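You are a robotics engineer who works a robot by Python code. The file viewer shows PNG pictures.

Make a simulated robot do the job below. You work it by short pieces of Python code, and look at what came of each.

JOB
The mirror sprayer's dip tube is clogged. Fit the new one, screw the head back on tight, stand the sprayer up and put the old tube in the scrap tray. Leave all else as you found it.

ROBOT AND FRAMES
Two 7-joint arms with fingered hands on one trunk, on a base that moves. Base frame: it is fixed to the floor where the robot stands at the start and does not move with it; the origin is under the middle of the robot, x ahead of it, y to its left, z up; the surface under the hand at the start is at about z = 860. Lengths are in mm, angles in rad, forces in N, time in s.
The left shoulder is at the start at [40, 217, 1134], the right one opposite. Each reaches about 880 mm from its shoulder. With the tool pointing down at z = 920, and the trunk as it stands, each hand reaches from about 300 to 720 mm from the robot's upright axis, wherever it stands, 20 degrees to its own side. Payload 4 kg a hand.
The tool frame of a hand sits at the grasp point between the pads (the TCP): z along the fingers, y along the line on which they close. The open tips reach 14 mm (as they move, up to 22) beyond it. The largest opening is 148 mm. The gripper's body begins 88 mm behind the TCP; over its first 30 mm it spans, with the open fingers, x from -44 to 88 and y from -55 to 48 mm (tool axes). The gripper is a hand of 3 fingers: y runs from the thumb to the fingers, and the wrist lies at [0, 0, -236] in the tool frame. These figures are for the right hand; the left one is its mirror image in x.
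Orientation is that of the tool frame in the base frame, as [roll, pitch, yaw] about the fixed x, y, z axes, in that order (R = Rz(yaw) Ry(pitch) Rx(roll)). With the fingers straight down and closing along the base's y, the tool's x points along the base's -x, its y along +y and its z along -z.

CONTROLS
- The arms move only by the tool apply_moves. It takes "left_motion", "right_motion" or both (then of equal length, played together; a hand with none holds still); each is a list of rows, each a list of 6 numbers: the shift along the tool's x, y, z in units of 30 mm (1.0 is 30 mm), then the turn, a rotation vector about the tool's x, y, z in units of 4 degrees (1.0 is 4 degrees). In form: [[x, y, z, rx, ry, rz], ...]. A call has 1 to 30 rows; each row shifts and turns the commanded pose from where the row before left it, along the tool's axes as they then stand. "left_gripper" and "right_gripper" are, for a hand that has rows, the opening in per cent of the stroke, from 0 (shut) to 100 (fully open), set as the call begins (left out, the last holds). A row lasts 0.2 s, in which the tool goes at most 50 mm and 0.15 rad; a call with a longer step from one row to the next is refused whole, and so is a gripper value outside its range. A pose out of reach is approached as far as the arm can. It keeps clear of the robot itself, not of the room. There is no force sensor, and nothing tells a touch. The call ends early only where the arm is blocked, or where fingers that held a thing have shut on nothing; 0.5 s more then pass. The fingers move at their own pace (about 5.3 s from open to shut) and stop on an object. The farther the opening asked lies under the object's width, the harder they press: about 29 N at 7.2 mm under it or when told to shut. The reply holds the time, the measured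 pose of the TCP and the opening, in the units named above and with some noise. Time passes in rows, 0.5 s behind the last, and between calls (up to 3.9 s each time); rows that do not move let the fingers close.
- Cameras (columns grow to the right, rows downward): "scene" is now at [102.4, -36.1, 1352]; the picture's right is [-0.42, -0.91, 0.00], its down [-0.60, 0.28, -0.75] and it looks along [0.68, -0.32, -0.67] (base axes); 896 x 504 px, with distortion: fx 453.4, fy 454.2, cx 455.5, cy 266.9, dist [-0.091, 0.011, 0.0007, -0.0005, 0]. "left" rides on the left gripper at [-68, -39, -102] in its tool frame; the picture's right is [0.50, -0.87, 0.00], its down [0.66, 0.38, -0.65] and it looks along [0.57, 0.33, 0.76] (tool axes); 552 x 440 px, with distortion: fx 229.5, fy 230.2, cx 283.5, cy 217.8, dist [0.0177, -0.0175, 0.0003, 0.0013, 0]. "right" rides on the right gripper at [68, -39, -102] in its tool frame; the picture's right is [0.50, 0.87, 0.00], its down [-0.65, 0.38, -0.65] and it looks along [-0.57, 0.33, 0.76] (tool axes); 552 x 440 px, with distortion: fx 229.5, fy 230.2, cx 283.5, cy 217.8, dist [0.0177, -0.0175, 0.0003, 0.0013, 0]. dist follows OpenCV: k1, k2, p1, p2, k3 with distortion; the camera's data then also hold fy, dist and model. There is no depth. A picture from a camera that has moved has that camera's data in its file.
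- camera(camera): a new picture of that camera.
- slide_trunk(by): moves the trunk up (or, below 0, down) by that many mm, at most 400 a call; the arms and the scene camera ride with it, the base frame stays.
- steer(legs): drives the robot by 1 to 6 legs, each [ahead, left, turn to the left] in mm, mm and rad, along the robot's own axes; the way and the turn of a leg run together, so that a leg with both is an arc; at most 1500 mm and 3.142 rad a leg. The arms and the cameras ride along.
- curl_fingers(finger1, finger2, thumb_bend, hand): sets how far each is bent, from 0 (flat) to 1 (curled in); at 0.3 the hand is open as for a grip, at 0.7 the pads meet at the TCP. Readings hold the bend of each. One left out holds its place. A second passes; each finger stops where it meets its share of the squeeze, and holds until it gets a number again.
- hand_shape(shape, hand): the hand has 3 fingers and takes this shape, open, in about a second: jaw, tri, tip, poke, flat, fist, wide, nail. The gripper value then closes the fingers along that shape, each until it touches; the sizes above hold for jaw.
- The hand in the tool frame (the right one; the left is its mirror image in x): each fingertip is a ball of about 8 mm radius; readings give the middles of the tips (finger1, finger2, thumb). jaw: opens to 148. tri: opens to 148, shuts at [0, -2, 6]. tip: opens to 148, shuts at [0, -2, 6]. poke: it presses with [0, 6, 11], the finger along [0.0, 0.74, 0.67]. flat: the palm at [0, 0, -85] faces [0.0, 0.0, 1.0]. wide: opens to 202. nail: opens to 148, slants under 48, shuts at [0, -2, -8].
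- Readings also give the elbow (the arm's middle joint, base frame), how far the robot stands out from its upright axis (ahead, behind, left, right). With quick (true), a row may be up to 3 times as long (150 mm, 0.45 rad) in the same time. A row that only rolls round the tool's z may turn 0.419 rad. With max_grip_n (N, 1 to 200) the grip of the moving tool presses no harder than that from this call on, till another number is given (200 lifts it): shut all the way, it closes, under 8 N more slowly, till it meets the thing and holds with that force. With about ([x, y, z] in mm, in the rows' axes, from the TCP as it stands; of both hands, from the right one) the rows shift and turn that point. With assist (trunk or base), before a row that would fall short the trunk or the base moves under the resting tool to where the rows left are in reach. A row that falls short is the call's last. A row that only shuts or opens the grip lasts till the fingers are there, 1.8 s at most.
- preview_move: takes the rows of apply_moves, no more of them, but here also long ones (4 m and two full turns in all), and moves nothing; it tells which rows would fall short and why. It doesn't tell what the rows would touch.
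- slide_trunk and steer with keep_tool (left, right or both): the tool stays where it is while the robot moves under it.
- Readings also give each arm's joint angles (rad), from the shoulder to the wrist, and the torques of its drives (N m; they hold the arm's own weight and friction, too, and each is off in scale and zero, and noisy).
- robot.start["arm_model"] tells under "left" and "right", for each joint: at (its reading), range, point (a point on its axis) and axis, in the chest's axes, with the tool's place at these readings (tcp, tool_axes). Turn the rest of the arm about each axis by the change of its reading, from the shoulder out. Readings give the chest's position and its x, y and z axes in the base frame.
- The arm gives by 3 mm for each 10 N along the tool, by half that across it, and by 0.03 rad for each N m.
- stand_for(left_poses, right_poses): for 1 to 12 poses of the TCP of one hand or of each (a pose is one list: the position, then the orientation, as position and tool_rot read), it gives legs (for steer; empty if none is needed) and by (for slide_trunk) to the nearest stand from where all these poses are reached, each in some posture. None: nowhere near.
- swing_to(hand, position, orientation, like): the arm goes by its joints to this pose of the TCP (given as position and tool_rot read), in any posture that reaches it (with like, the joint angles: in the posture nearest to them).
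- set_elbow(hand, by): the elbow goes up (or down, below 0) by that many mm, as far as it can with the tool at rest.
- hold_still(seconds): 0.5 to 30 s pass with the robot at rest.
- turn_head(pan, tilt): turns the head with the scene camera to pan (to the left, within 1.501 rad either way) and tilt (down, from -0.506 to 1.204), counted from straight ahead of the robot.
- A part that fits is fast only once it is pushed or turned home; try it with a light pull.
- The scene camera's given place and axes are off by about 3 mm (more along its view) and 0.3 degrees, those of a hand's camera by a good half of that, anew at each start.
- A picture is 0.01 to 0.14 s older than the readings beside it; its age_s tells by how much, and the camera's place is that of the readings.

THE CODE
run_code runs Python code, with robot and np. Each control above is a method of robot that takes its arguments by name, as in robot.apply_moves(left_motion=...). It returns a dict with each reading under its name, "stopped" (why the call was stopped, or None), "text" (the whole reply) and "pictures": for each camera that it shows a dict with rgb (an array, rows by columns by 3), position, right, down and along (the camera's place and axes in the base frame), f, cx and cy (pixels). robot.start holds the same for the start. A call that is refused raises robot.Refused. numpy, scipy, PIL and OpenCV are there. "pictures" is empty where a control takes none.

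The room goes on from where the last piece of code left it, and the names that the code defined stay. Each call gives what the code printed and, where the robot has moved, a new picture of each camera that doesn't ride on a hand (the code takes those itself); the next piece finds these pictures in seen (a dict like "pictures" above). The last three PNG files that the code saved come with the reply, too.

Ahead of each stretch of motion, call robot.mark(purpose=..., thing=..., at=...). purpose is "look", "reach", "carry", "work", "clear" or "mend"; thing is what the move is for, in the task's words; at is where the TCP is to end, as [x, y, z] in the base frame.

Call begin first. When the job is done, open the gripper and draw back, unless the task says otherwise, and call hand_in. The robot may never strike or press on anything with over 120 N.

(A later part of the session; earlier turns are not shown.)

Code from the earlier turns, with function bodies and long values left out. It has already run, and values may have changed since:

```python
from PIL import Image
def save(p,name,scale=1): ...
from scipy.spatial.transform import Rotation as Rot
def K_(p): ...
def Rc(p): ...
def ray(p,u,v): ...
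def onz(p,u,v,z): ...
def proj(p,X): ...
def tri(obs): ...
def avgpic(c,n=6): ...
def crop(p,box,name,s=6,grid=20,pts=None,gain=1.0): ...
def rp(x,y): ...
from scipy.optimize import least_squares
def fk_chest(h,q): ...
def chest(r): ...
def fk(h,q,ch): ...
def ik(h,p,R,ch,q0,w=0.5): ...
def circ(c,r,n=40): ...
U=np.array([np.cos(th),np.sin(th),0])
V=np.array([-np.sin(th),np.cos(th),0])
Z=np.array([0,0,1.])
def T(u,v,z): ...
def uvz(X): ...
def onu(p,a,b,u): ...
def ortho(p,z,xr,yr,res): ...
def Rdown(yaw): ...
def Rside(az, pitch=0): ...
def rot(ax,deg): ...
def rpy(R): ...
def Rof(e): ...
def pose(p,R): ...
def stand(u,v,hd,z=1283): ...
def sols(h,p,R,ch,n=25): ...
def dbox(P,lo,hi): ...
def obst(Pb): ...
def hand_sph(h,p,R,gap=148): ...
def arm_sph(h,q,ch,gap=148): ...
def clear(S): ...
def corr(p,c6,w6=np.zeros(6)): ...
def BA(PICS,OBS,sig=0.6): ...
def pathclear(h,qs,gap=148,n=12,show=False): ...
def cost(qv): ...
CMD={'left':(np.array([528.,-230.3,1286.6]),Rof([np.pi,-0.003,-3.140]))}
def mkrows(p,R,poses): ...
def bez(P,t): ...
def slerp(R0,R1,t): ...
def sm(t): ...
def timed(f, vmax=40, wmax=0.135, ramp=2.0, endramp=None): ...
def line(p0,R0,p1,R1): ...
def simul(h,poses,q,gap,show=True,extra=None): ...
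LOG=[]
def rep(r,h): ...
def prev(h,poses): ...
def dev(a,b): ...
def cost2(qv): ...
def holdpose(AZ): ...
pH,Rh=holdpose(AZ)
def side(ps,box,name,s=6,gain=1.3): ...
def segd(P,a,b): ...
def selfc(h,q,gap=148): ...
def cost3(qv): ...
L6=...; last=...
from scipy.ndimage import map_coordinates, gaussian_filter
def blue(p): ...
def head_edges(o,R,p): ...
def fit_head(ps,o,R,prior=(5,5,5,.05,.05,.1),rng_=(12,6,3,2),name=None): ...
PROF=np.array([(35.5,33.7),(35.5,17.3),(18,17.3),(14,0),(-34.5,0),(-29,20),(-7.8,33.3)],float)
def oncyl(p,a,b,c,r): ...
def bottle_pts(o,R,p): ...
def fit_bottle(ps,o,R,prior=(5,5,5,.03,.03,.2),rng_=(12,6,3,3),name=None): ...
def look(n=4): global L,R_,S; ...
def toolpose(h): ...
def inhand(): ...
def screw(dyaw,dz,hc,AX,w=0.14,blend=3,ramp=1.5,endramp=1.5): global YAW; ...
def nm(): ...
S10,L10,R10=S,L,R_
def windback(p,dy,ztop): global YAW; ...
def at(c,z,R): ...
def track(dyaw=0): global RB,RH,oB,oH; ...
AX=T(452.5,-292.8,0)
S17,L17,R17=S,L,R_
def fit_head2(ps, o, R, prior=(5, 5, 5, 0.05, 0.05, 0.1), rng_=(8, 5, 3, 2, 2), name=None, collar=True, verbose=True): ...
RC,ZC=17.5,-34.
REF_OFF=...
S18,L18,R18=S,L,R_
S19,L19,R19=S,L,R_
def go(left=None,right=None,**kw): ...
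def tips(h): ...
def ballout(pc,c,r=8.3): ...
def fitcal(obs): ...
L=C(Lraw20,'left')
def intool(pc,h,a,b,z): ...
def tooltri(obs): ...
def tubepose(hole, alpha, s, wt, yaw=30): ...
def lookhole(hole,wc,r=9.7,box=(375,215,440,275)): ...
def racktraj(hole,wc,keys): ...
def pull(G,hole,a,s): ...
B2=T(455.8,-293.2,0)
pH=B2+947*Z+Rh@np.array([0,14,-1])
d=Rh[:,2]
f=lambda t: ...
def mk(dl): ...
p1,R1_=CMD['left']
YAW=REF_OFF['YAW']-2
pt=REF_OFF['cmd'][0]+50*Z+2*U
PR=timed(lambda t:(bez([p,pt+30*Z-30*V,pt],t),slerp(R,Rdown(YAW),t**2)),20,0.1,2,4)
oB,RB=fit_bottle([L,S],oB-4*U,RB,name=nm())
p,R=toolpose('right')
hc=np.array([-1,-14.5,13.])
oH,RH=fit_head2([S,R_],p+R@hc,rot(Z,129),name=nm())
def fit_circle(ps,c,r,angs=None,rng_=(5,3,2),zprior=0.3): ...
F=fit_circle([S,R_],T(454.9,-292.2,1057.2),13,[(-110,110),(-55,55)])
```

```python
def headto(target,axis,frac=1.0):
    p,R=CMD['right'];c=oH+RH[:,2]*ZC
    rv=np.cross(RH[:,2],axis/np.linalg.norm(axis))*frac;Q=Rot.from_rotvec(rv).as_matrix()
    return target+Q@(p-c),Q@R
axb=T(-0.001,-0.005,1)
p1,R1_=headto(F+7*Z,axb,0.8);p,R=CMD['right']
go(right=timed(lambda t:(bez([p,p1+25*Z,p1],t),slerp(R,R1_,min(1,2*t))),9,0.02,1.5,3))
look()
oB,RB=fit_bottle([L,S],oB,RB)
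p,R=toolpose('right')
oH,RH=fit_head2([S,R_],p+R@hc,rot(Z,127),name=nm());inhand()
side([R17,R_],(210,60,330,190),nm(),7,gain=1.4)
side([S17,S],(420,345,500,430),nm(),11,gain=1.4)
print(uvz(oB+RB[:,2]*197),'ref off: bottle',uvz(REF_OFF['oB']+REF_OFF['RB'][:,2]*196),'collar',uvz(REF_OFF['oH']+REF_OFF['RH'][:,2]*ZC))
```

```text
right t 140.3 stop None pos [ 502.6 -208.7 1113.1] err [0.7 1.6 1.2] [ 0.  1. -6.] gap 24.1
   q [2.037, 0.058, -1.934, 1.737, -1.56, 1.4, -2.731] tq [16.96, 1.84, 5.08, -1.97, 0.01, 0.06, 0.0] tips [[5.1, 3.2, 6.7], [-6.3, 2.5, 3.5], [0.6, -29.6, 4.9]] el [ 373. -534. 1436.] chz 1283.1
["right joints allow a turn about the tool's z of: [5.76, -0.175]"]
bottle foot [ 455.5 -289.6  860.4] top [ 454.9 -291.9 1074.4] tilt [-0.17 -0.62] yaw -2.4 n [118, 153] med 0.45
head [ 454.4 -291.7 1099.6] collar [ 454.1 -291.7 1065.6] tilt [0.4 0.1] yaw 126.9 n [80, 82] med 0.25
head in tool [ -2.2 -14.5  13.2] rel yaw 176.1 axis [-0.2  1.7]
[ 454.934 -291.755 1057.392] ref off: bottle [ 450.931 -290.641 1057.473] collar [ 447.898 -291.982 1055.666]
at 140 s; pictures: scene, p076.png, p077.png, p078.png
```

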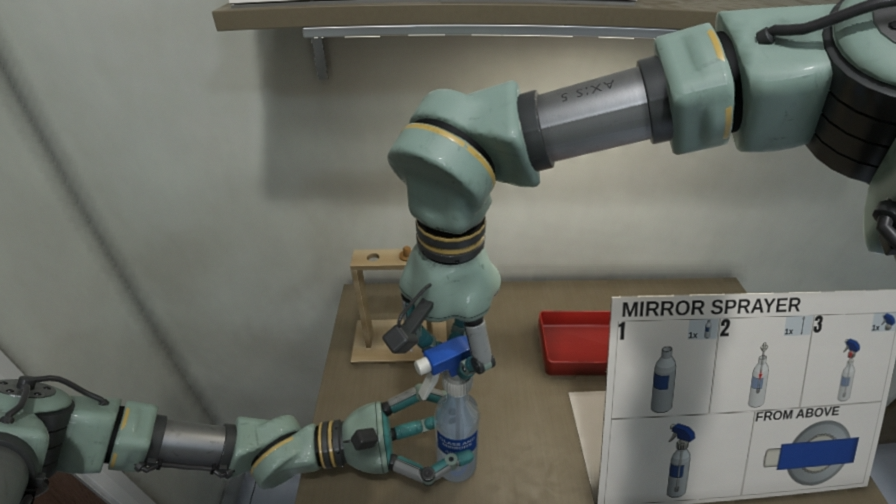

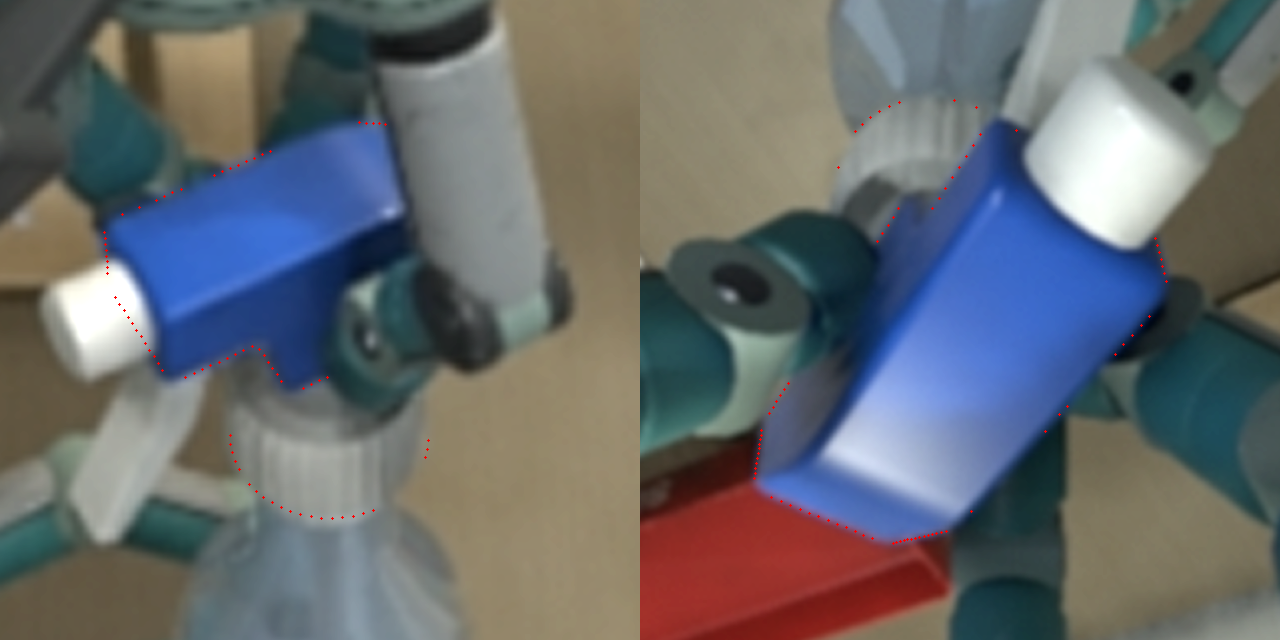

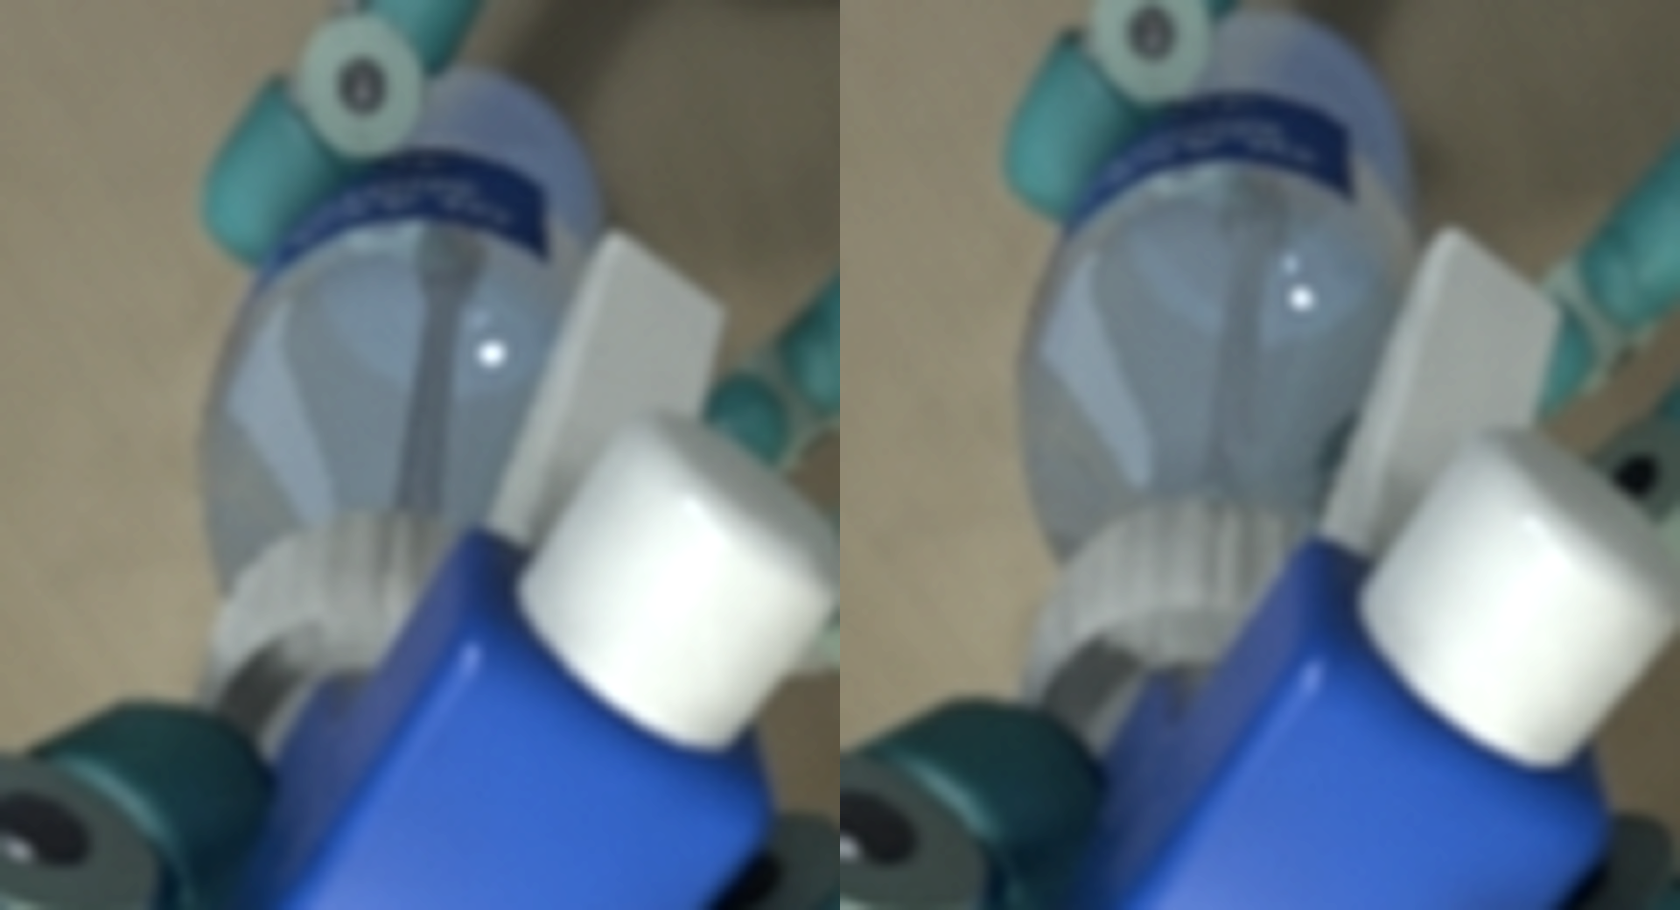

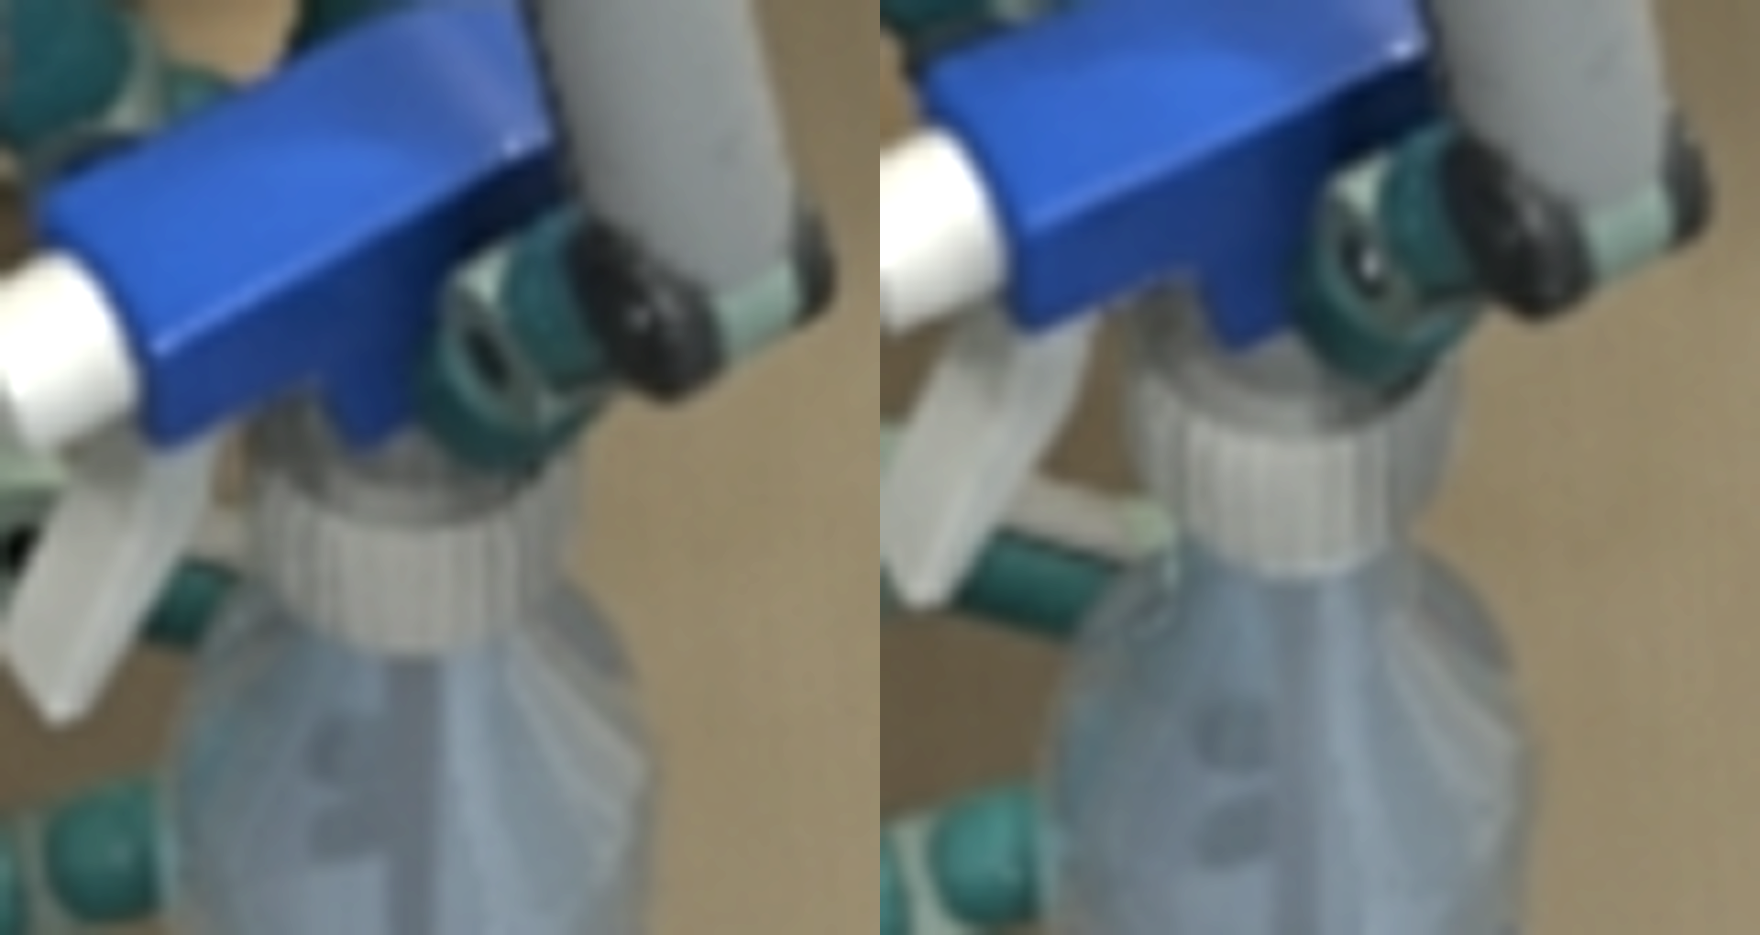

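```python
import inspect
print(YAW,hc,uvz(AX))
print(last['text'])
```

```text
401.2 [ -1.  -14.5  13. ] [ 452.5 -292.8    0. ]
clock: 140.3
left_position: [507.8, -214.9, 949.0]
left_tool_rot: [-1.585, 1.567, -2.841]
left_finger_gap: 57.9
left_shape: jaw
left_bend: [0.68, 0.67, 0.49]
left_fingertips: [[-8.2, 19.1, -1.5], [10.3, 18.2, -0.6], [0.0, -47.3, 5.8]]
left_joint angles: [0.934, 0.84, -1.838, 1.754, -2.187, -0.688, -1.279]
left_joint torques: [12.8, 4.97, 4.81, 4.07, 0.11, -0.42, -0.07]
left_elbow: [324.9, 202.6, 1119.4]
right_position: [502.6, -208.7, 1113.1]
right_tool_rot: [3.118, 0.001, 2.284]
right_finger_gap: 24.1
right_shape: jaw
right_bend: [0.71, 0.71, 0.57]
right_fingertips: [[5.1, 3.2, 6.7], [-6.3, 2.5, 3.5], [0.6, -29.6, 4.9]]
right_joint angles: [2.037, 0.058, -1.934, 1.737, -1.56, 1.4, -2.731]
right_joint torques: [16.96, 1.84, 5.08, -1.97, 0.01, 0.06, 0.0]
right_elbow: [449.8, -471.7, 1436.4]
right joints allow a turn about the tool's z of: [5.76, -0.175]
trunk travel left (down, up): [-454.0, 52.0]
robot x, y, heading: [74.8, -266.8, 0.002]
stands out: [480.0, 276.0, 545.0, 281.0]
chest position: [82.7, -263.8, 1283.1]
chest axes: [[1.0, 0.0005, -0.0043], [-0.0005, 1.0, -0.0015], [0.0043, 0.0015, 1.0]]
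head pan, tilt: [0.122, 0.7]
at 140 s; pictures: none, as the robot has not moved
```

```python
look()
oB,RB=fit_bottle([L,S],oB,RB)[:2]
p,R=toolpose('right')
oH,RH=fit_head2([S,R_],oH,RH,name=nm())
inhand()
print(ZC,RC,uvz(CMD['right'][0]),uvz(p),np.degrees(Rot.from_matrix(CMD['right'][1]@Rdown(YAW).T).as_rotvec()))
Image.fromarray(np.hstack([L['rgb'],R_['rgb']]).astype(np.uint8)).save(nm())
Image.fromarray(S['rgb'].astype(np.uint8)).save(nm())
```

```text
bottle foot [ 455.6 -289.6  860.5] top [ 454.8 -291.8 1074.4] tilt [-0.21 -0.6 ] yaw -2.3 n [117, 154] med 0.47
head [ 454.4 -291.7 1099.5] collar [ 454.2 -291.7 1065.5] tilt [0.4 0.1] yaw 126.9 n [79, 81] med 0.25
head in tool [ -2.2 -14.5  13.2] rel yaw 176.1 axis [-0.2  1.7]
-34.0 17.5 [ 464.266 -283.837 1111.894] [ 465.249 -282.322 1113.1  ] [ 0.839 -1.105 -0.005]
at 140 s; pictures: p079.png, p080.png, p081.png
```

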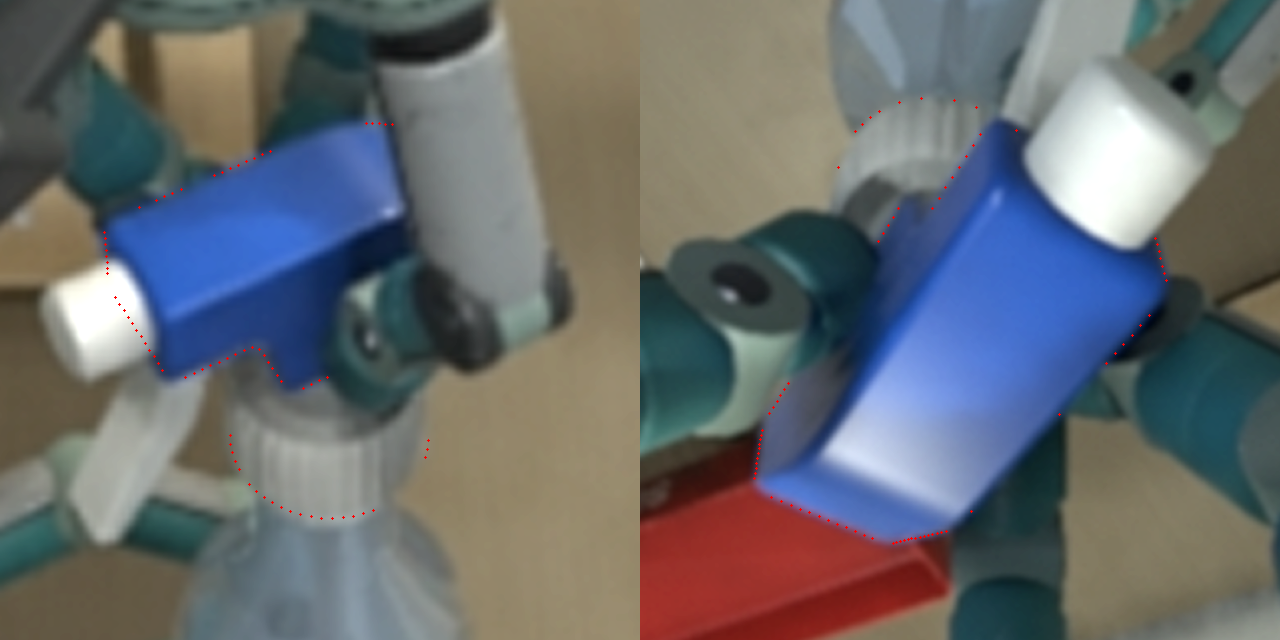

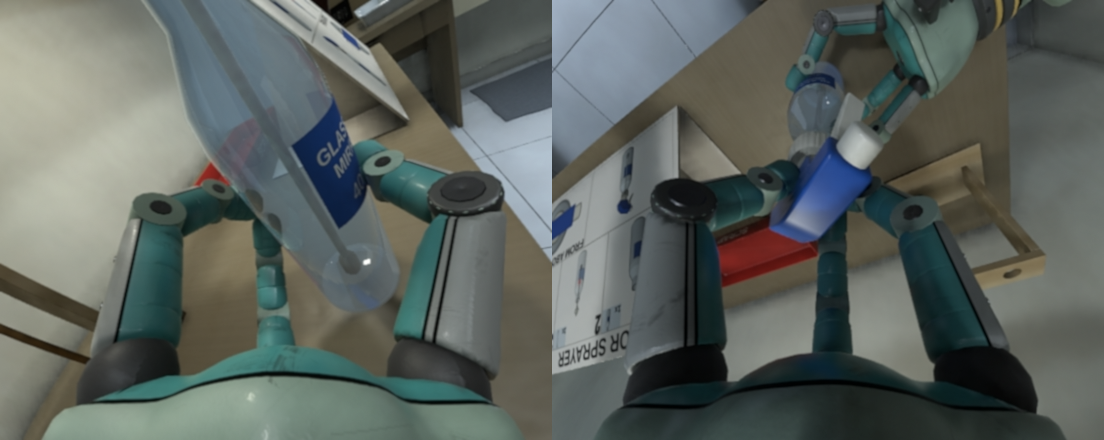

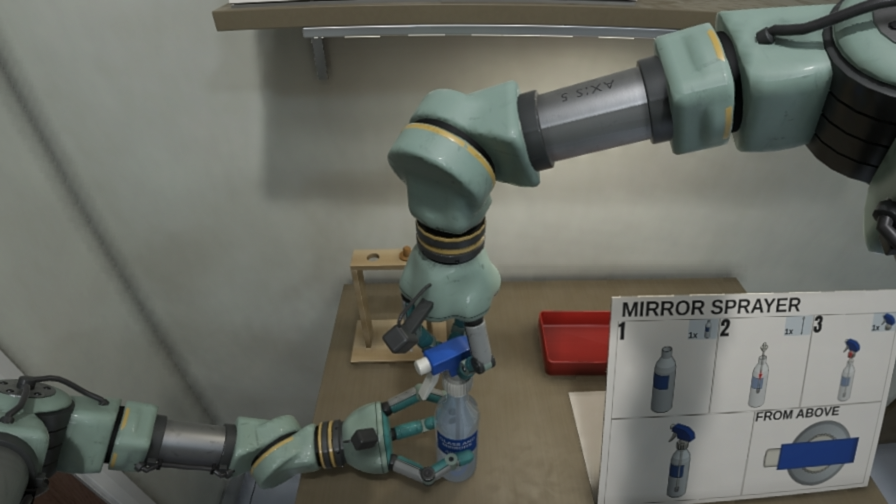

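```python
p0,R0=CMD['right']
p1=p0+0.6*U-0.0*V-18.5*Z
robot.mark(purpose='carry',thing='sprayer head onto the bottle neck',at=p1.tolist())
PL=[(p0+0.6*U*min(1,t*3)-18.5*t*Z,R0) for t in (.15,.35,.58,.78,.92,1)]
r=go(right=PL)
print(r['stopped'],last['right_joint torques'],last['right_finger_gap'])
look()
oB,RB=fit_bottle([L,S],oB,RB)[:2]
p,R=toolpose('right');print(uvz(p),uvz(CMD['right'][0]))
oH,RH=fit_head2([S,R_],oH-17*Z,RH,name=nm())
inhand()
side([L6,L10,L],(118,0,196,58),nm(),8,gain=1.4)
```

```text
right t 141.6 stop None pos [ 503.3 -208.  1097.6] err [0.8 2.3 4.2] [ 0.  1. -6.] gap 23.9
   q [2.009, 0.051, -1.95, 1.742, -1.583, 1.374, -2.709] tq [15.36, 1.67, 4.08, -2.4, -0.26, -0.08, -0.13] tips [[5.1, 3.2, 6.7], [-6.3, 2.5, 3.5], [0.6, -29.6, 4.9]] el [ 374. -534. 1431.] chz 1283.2
["right joints allow a turn about the tool's z of: [5.76, -0.175]"]
None [15.36, 1.67, 4.08, -2.4, -0.26, -0.08, -0.13] 23.9
bottle foot [ 455.3 -289.7  860.4] top [ 455.7 -291.6 1074.3] tilt [ 0.11 -0.52] yaw -2.4 n [118, 147] med 0.47
[ 466.047 -281.736 1097.6  ] [ 464.866 -283.837 1093.394]
head [ 454.9 -291.3 1083.2] collar [ 454.5 -291.3 1049.2] tilt [0.7 0. ] yaw 127.0 n [73, 77] med 0.24
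head in tool [ -2.1 -14.8  14. ] rel yaw 176.1 axis [-0.4  1.9]
at 142 s; pictures: scene, p082.png, p083.png
```

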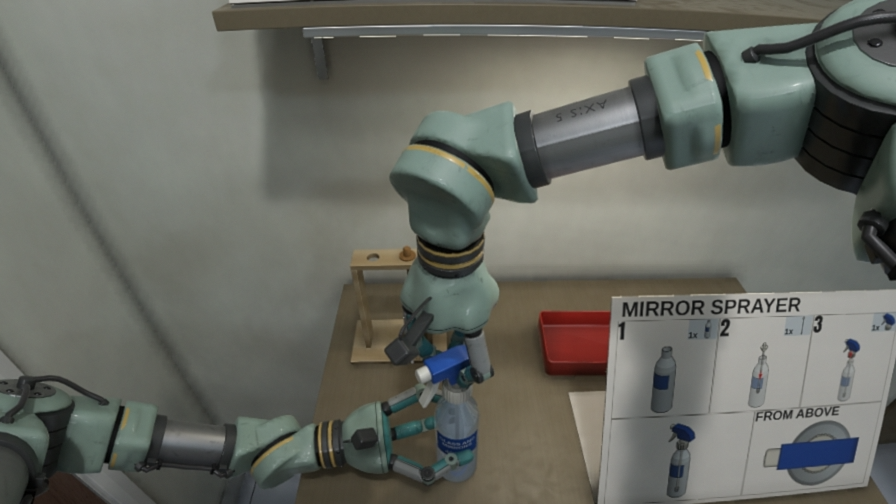

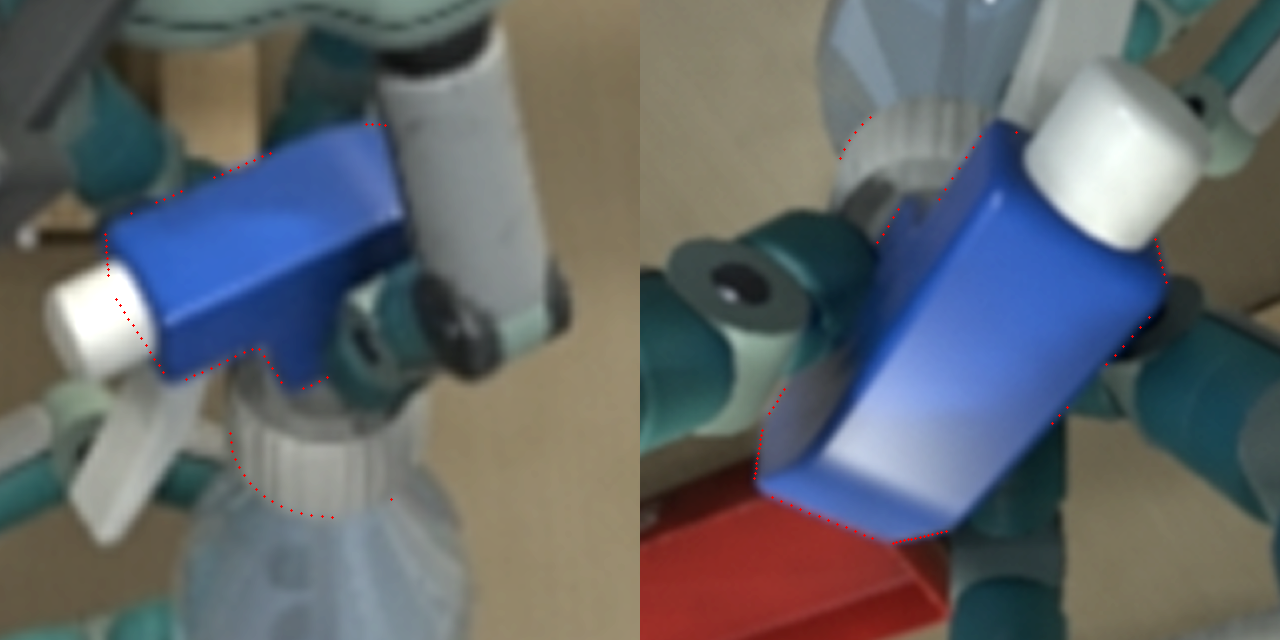

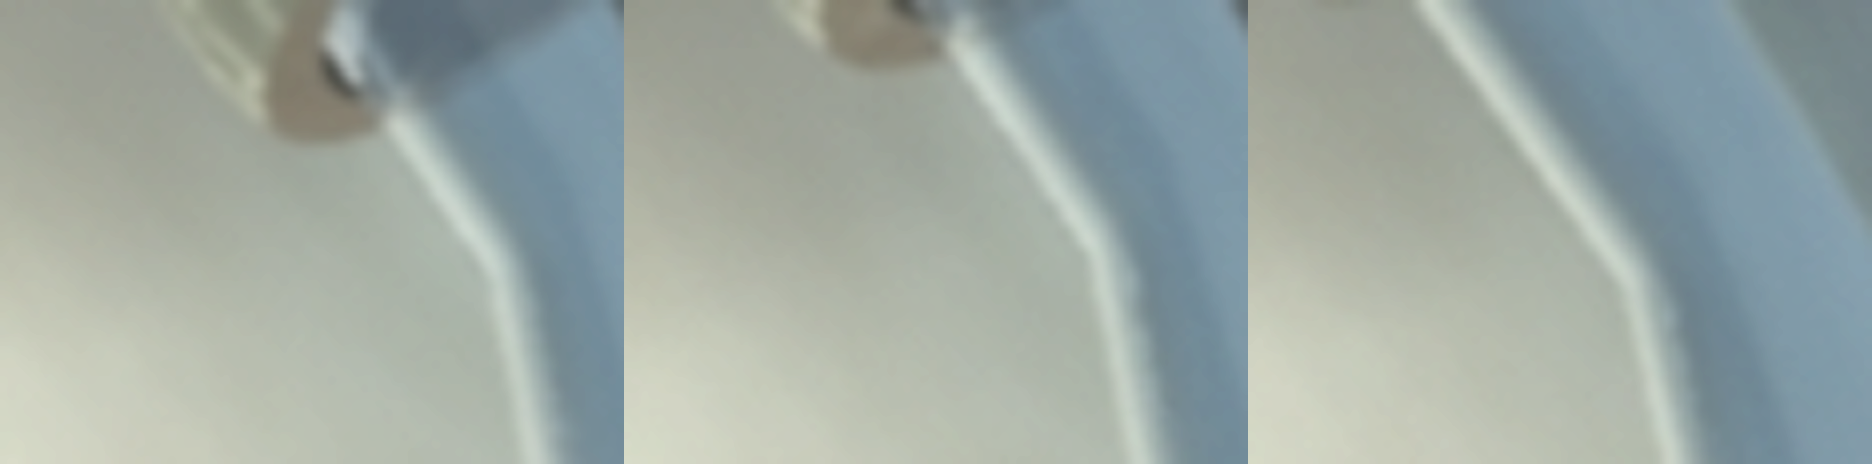

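```python
def screw2(dyaw,dz,hc,w=0.145,ramp=1.5,endramp=1.5,shift=np.zeros(3)):
    global YAW
    p0,R0=CMD['right'];c=p0+R0@hc
    def f(t):
        Q=rot(Z,dyaw*t);return c+Q@(p0-c)+dz*t*Z+shift*t,Q@R0
    YAW+=dyaw
    return timed(f,20,w,ramp,endramp)
def status(yaw_guess=None,img=True):
    global oB,RB,oH,RH,hcm
    look()
    oB,RB=fit_bottle([L,S],oB,RB)[:2]
    p,R=toolpose('right');print('tcp',uvz(p).round(1),'cmd',uvz(CMD['right'][0]).round(1),'YAW',YAW)
    oH,RH=fit_head2([S,R_],oH,rot(Z,yaw_guess),name=nm() if img else None)
    hcm=inhand()
    print('head above foot',((oH-oB)@RB[:,2]).round(1),'left tq',last['left_joint torques'],last['left_finger_gap'])
hc=np.array([-2.1,-14.6,13.6])
PL=screw2(-200,-3.15*200/360,hc);print(len(PL))
robot.mark(purpose='work',thing='sprayer head (screw it on)',at=PL[-1][0].tolist())
r=go(right=PL)
status(127-200)
```

```text
26
right t 147.5 stop None pos [ 481.6 -226.4 1095.3] err [1.  2.  3.7] [ 2. -8. -6.] gap 23.9
   q [2.009, 0.091, -1.936, 1.822, -1.581, 1.396, 0.808] tq [14.87, 2.36, 3.8, -1.25, -0.12, 0.32, 0.09] tips [[5.0, 2.8, 6.1], [-6.3, 2.5, 3.5], [0.6, -29.6, 4.9]] el [ 374. -550. 1430.] chz 1282.9
["right joints allow a turn about the tool's z of: [2.094, -3.665]"]
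bottle foot [ 455.4 -289.6  860.6] top [ 454.8 -292.9 1074.6] tilt [-0.15 -0.87] yaw -2.8 n [117, 154] med 0.46
tcp [ 441.8 -296.6 1095.3] cmd [ 440.5 -298.5 1091.6] YAW 201.2
head [ 454.2 -291.8 1082.4] collar [ 454.6 -291.7 1048.5] tilt [-0.6 -0.3] yaw -72.0 n [19, 88] med 0.24
head in tool [ -2.1 -13.3  12.6] rel yaw 177.1 axis [0.1 1.6]
head above foot 221.8 left tq [12.64, 5.76, 4.92, 3.79, 0.29, -0.54, -0.04] 57.8
at 148 s; pictures: scene, p084.png
```

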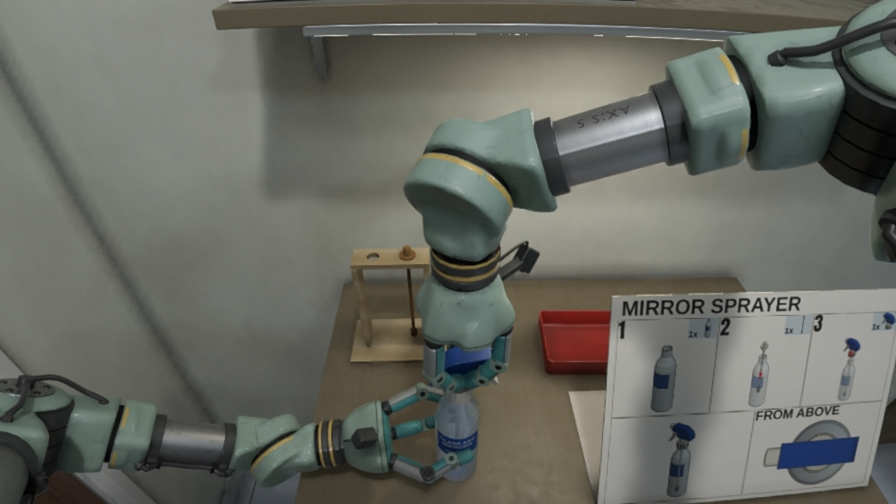

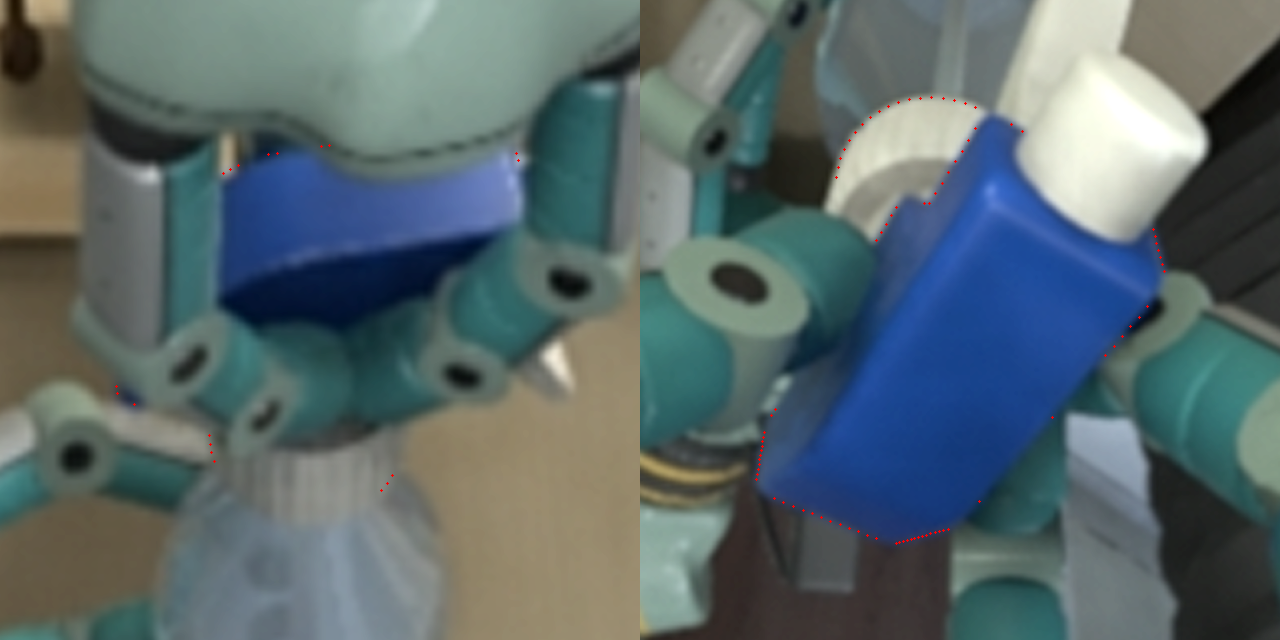

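```python
am=robot.start['arm_model']['right']
print({k:v for k,v in am.items() if k!='joints'} if isinstance(am,dict) else am)
try: print([j['range'] for j in am['joints']])
except Exception as e: print(e)
for d in (-115,-120,-123,-126):
    y=YAW;PL=screw2(d,3.15*d/360,hc);YAW=y
    print(d,robot.preview_move(right_motion=mkrows(*CMD['right'],PL))['text'][:200])
```

```text
{'at': [1.8682, -0.1885, 1.3268, 1.76051, 0.40911, 2.25741, -0.89029], 'range': [[-1.15192, 2.96706], [-0.40143, 2.56563], [-2.56563, 2.56563], [0.03491, 2.51327], [-2.86234, 2.86234], [-2.86234, 2.86234], [-3.00197, 3.00197]], 'point': [[34.7, -145.8, 1.1], [34.7, -215.9, 1.1], [137.5, -195.4, 33.1], [380.3, -176.1, 116.4], [401.7, -262.3, 146.6], [387.1, -445.8, 189.2], [387.6, -445.8, 134.2]], 'axis': [[0.0, -1.0, 0.0006], [0.2975, -0.0005, -0.9547], [0.9378, 0.1875, 0.2922], [0.3319, -0.2379, -0.9128], [-0.0771, -0.9713, 0.2251], [0.549, -0.6733, -0.4952], [0.0083, -0.0006, -1.0]], 'slides': [False, False, False, False, False, False, False], 'tcp': [389.1, -445.9, -46.5], 'tool_axes': [[-1.0, -0.0001, -0.0083], [-0.0001, 1.0, -0.0006], [0.0083, -0.0006, -1.0]]}
'joints'
-115 every row is in reach
right fingertips at the last pose, as now bent (base frame): [[488.0, -202.0, 1085.0], [499.0, -203.0, 1087.0], [491.0, -234.0, 1085.0]]
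-120 every row is in reach
right fingertips at the last pose, as now bent (base frame): [[490.0, -201.0, 1085.0], [501.0, -203.0, 1087.0], [490.0, -234.0, 1085.0]]
-123 every row is in reach
right fingertips at the last pose, as now bent (base frame): [[491.0, -201.0, 1084.0], [502.0, -203.0, 1087.0], [489.0, -233.0, 1085.0]]
-126 every row is in reach
right fingertips at the last pose, as now bent (base frame): [[492.0, -201.0, 1084.0], [502.0, -204.0, 1087.0], [488.0, -234.0, 1085.0]]
at 148 s; pictures: scene
```

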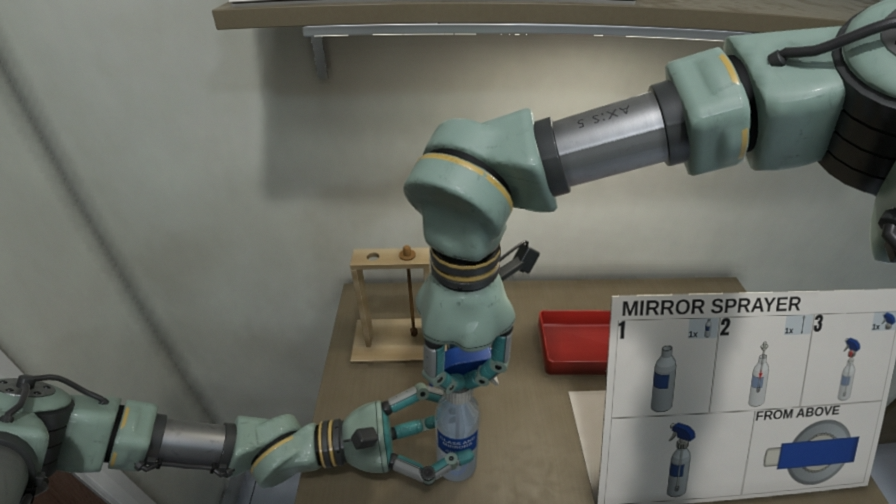

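```python
PL=screw2(-120,-3.15*120/360+1.0,hc);print(len(PL))
robot.mark(purpose='work',thing='sprayer head (screw it on)',at=PL[-1][0].tolist())
r=go(right=PL)
status(127-320)
side([L6,L10,L],(118,0,196,58),nm(),8,gain=1.4)
for rr,c in LOG:
    if 'right_position' in rr:
        print(round(rr['clock'],1),uvz(c['right'][0]).round(1),uvz(np.array(rr['right_position'])).round(1),round(np.degrees(np.arctan2(c['right'][1][1,1],c['right'][1][0,1])),1),rr['right_finger_gap'],rr['right_joint angles'][6],rr['right_joint torques'][6])
```

```text
16
right t 151.1 stop None pos [ 494.9 -204.8 1093.4] err [1.7 2.  1.8] [-2. -3. -6.] gap 23.9
   q [1.983, 0.058, -1.916, 1.761, -1.611, 1.396, 2.899] tq [15.69, 1.71, 4.47, -2.01, -0.06, 0.14, -0.02] tips [[5.0, 2.8, 6.1], [-6.3, 2.5, 3.5], [0.6, -29.6, 4.9]] el [ 380. -536. 1422.] chz 1283.2
["right joints allow a turn about the tool's z of: [0.0, -5.76]"]
bottle foot [ 455.7 -289.2  860.4] top [ 455.5 -291.9 1074.3] tilt [-0.06 -0.72] yaw -2.7 n [117, 154] med 0.5
tcp [ 458.2 -277.3 1093.4] cmd [ 456.2 -279.  1091.6] YAW 81.19999999999999
head [ 454.4 -291.2 1079.9] collar [ 454.1 -291.2 1045.9] tilt [0.5 0. ] yaw 168.1 n [66, 79] med 0.25
head in tool [ -0.5 -14.7  13.1] rel yaw 177.3 axis [-0.8  1.5]
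head above foot 219.6 left tq [12.75, 4.59, 4.8, 4.48, 0.12, -0.57, -0.06] 57.6
Traceback (most recent call last):
  File "code83", line 8, in <module>
    print(round(rr['clock'],1),uvz(c['right'][0]).round(1),uvz(np.array(rr['right_position'])).round(1),round(np.degrees(np.arctan2(c['right'][1][1,1],c['right'][1][0,1])),1),rr['right_finger_gap'],rr['right_joint angles'][6],rr['right_joint torques'][6])
                                   ~^^^^^^^^^
KeyError: 'right'
at 151 s; pictures: scene, p085.png, p086.png
```

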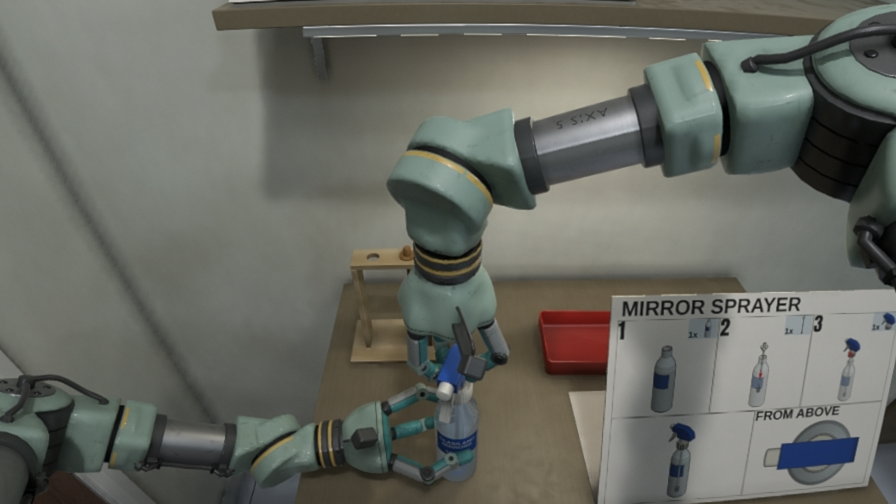

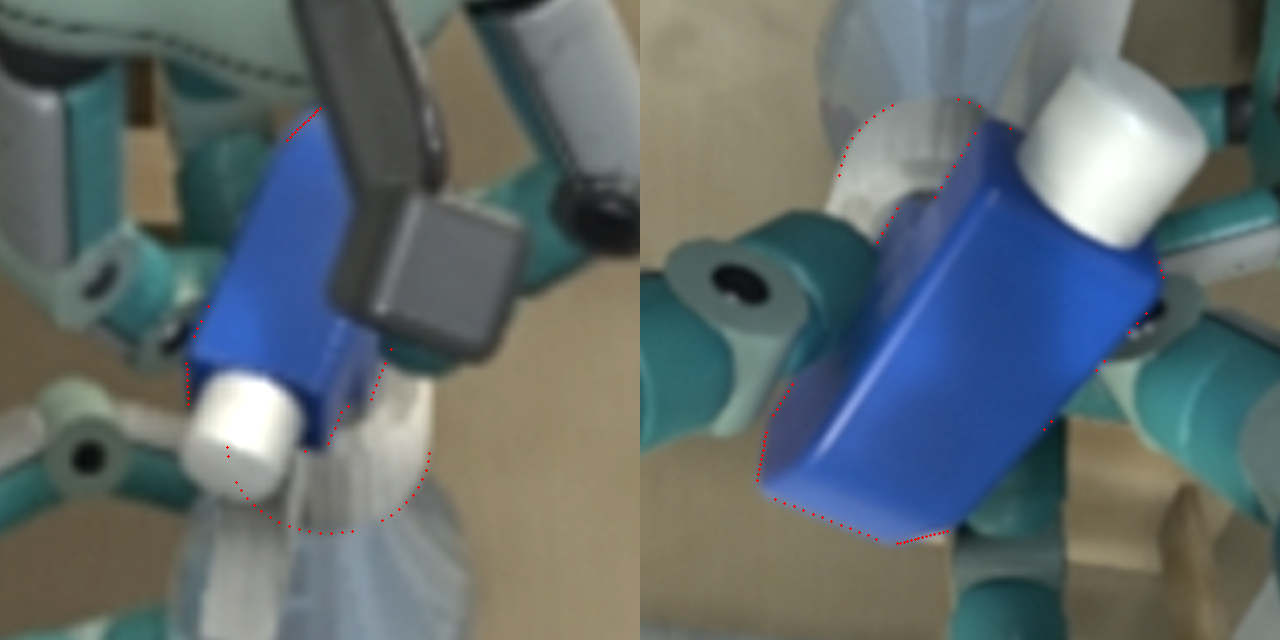

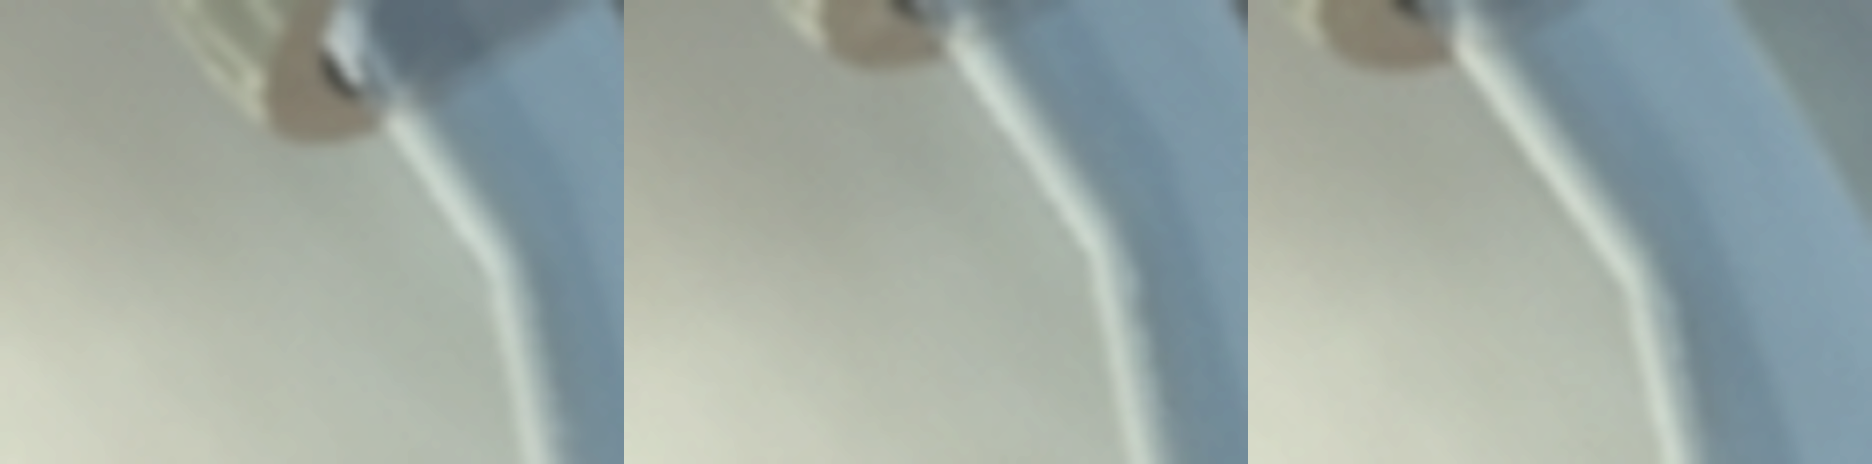

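```python
for rr,c in LOG:
    if 'right' in c and rr['clock']<80:
        print(round(rr['clock'],1),uvz(c['right'][0]).round(1),uvz(np.array(rr['right_position'])).round(1),round(np.degrees(np.arctan2(c['right'][1][1,1],c['right'][1][0,1])),1),rr['right_finger_gap'],rr['right_joint angles'][6],rr['right_joint torques'][6],rr['right_fingertips'])
print(PROF)
p0,R0=CMD['right'];print(uvz(p0+R0@hc),uvz(AX))
L30=L
```

```text
29.5 [ 445.5 -292.6 1091. ] [ 445.7 -294.  1091.4] -172.8 63.5 1.037 -0.02 [[34.4, 20.0, 5.6], [-33.7, 21.0, 6.5], [-0.6, -40.0, 5.9]]
33.0 [ 445.5 -292.6 1091. ] [ 444.9 -292.3 1091.3] -172.8 24.4 1.042 -0.24 [[7.9, 7.8, 1.3], [-3.3, 7.6, 5.4], [0.0, -24.3, 4.7]]
35.9 [ 441.7 -296.  1091.3] [ 443.9 -296.6 1090.7] -122.8 25.1 0.19 -0.19 [[9.0, 7.0, 1.3], [-2.9, 6.3, 5.0], [-0.3, -25.7, 5.2]]
40.8 [ 459.7 -289.1 1093.5] [ 460.3 -288.1 1092.7] 47.2 25.2 -2.827 -0.18 [[10.2, 6.5, 2.2], [-2.4, 5.4, 4.7], [-0.3, -25.7, 5.2]]
41.7 [ 462.1 -289.1 1097.5] [ 460.6 -288.4 1095.2] 47.2 24.7 -2.84 -0.21 [[10.2, 6.5, 2.2], [-2.4, 5.4, 4.7], [-0.3, -25.7, 5.2]]
46.5 [ 462.1 -289.1 1135. ] [ 461.8 -287.7 1135.1] 71.2 61.9 2.95 -0.06 [[33.2, 19.0, 6.3], [-33.1, 20.4, 6.5], [-0.2, -38.9, 6.8]]
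48.1 [ 460.1 -280.4 1094. ] [ 461.5 -278.8 1094.5] 71.2 66.1 3.018 -0.01 [[35.4, 20.2, 5.8], [-35.5, 20.3, 6.5], [0.0, -40.5, 6.0]]
52.2 [ 457.3 -284.7 1094. ] [ 457.  -283.1 1093.6] 71.2 29.5 3.026 -0.14 [[10.6, 7.4, -0.1], [2.4, 4.9, 2.7], [0.1, -27.8, 4.6]]
56.3 [ 440.  -291.6 1098.1] [ 439.  -290.3 1094.6] -153.8 28.4 0.745 -0.13 [[9.4, 6.0, -0.8], [-1.1, 2.9, 5.3], [0.3, -29.3, 4.2]]
62.2 [ 463.6 -287.4 1099.9] [ 463.7 -286.  1099.8] 46.2 28.4 -2.843 -0.07 [[8.7, 6.0, -0.6], [-1.6, 2.8, 5.4], [0.3, -29.3, 4.2]]
66.9 [ 445.5 -295.2 1096.5] [ 443.3 -293.7 1096.5] -141.8 64.6 0.511 0.0 [[35.1, 19.8, 5.4], [-34.8, 20.1, 5.8], [0.6, -39.5, 6.0]]
68.0 [ 444.5 -297.5 1096.5] [ 443.9 -295.  1096.3] -141.8 34.4 0.511 -0.09 [[21.1, 11.9, 5.8], [-25.1, 14.3, 6.5], [0.2, -26.1, 6.1]]
69.1 [ 444.5 -297.5 1096.5] [ 443.6 -295.2 1096.2] -141.8 24.9 0.511 -0.1 [[11.7, 7.5, 7.4], [-11.8, 7.7, 6.2], [-0.2, -30.0, 6.0]]
73.5 [ 456.2 -301.  1098.2] [ 456.5 -299.3 1097.5] -61.8 22.0 -0.927 -0.13 [[5.4, 4.4, 5.7], [-5.3, 4.8, 3.4], [-0.2, -27.6, 4.8]]
77.0 [ 460.7 -283.5 1099.1] [ 459.7 -282.5 1102.3] 43.2 22.8 -2.779 -0.13 [[5.1, 3.2, 6.7], [-5.1, 4.3, 4.4], [-0.2, -27.6, 4.8]]
79.9 [ 461.7 -283.5 1149.1] [ 460.4 -281.8 1150.1] 43.2 22.8 -2.864 -0.08 [[5.1, 3.2, 6.7], [-5.1, 4.3, 4.4], [-0.2, -27.6, 4.8]]
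[[ 35.5  33.7]
 [ 35.5  17.3]
 [ 18.   17.3]
 [ 14.    0. ]
 [-34.5   0. ]
 [-29.   20. ]
 [ -7.8  33.3]]
[ 453.973 -293.293 1077.649] [ 452.5 -292.8    0. ]
at 151 s; pictures: none, as the robot has not moved
```

```python
AX=T(453.8,-293.2,0)
p0,R0=CMD['right']
y0=YAW
Rg=Rdown(y0+332);pg=at((0,-8),1093.5,Rg);top=pg.copy();top[2]=1136
Ru=Rdown(y0)
PL=[(p0,R0)]*2
for t,s in ((.2,0),(.65,.3),(1,1)):
    q=p0+(top-p0)*np.array([s,s,t]);PL.append((q,slerp(R0,Ru,t)))
n=15
PL+=[(top,Rdown(y0+332*(i+1)/n)) for i in range(n)]
PL+=[(top+(pg-top)*t,Rg) for t in (.2,.55,.85,1)]
print(len(PL),robot.preview_move(right_motion=mkrows(*CMD['right'],PL))['text'])
robot.mark(purpose='reach',thing='sprayer head (new grip to screw on)',at=pg.tolist())
r=go(right=PL,rg=43);YAW=y0+332
status(168)
```

```text
24 every row is in reach
right fingertips at the last pose, as now bent (base frame): [[497.0, -208.0, 1088.0], [506.0, -214.0, 1090.0], [481.0, -236.0, 1089.0]]
right t 157.2 stop None pos [ 498.6 -214.6 1094.8] err [0.9 0.2 1.3] [  0.   1. -10.] gap 64.4
   q [1.965, 0.072, -1.901, 1.747, -1.637, 1.454, -2.93] tq [16.91, 1.47, 5.22, -2.06, -0.04, 0.07, -0.06] tips [[34.1, 19.9, 5.8], [-33.8, 20.1, 6.3], [0.1, -39.4, 6.3]] el [ 380. -544. 1417.] chz 1283.2
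["right joints allow a turn about the tool's z of: [6.283, 0.0]"]
bottle foot [ 455.7 -289.4  860.3] top [ 455.3 -292.  1074.3] tilt [-0.12 -0.71] yaw -2.2 n [118, 153] med 0.48
tcp [ 460.4 -287.5 1094.8] cmd [ 459.5 -287.6 1093.5] YAW 413.2
head [ 453.3 -290.7 1081.5] collar [ 452.7 -290.3 1047.5] tilt [ 1.1 -0.7] yaw 168.3 n [126, 104] med 0.23
head in tool [ 2.6 -7.3 13.3] rel yaw -154.3 axis [-1.2  0.2]
head above foot 221.2 left tq [12.57, 5.51, 4.68, 4.39, 0.12, -0.47, -0.09] 57.6
at 157 s; pictures: scene, p087.png
```

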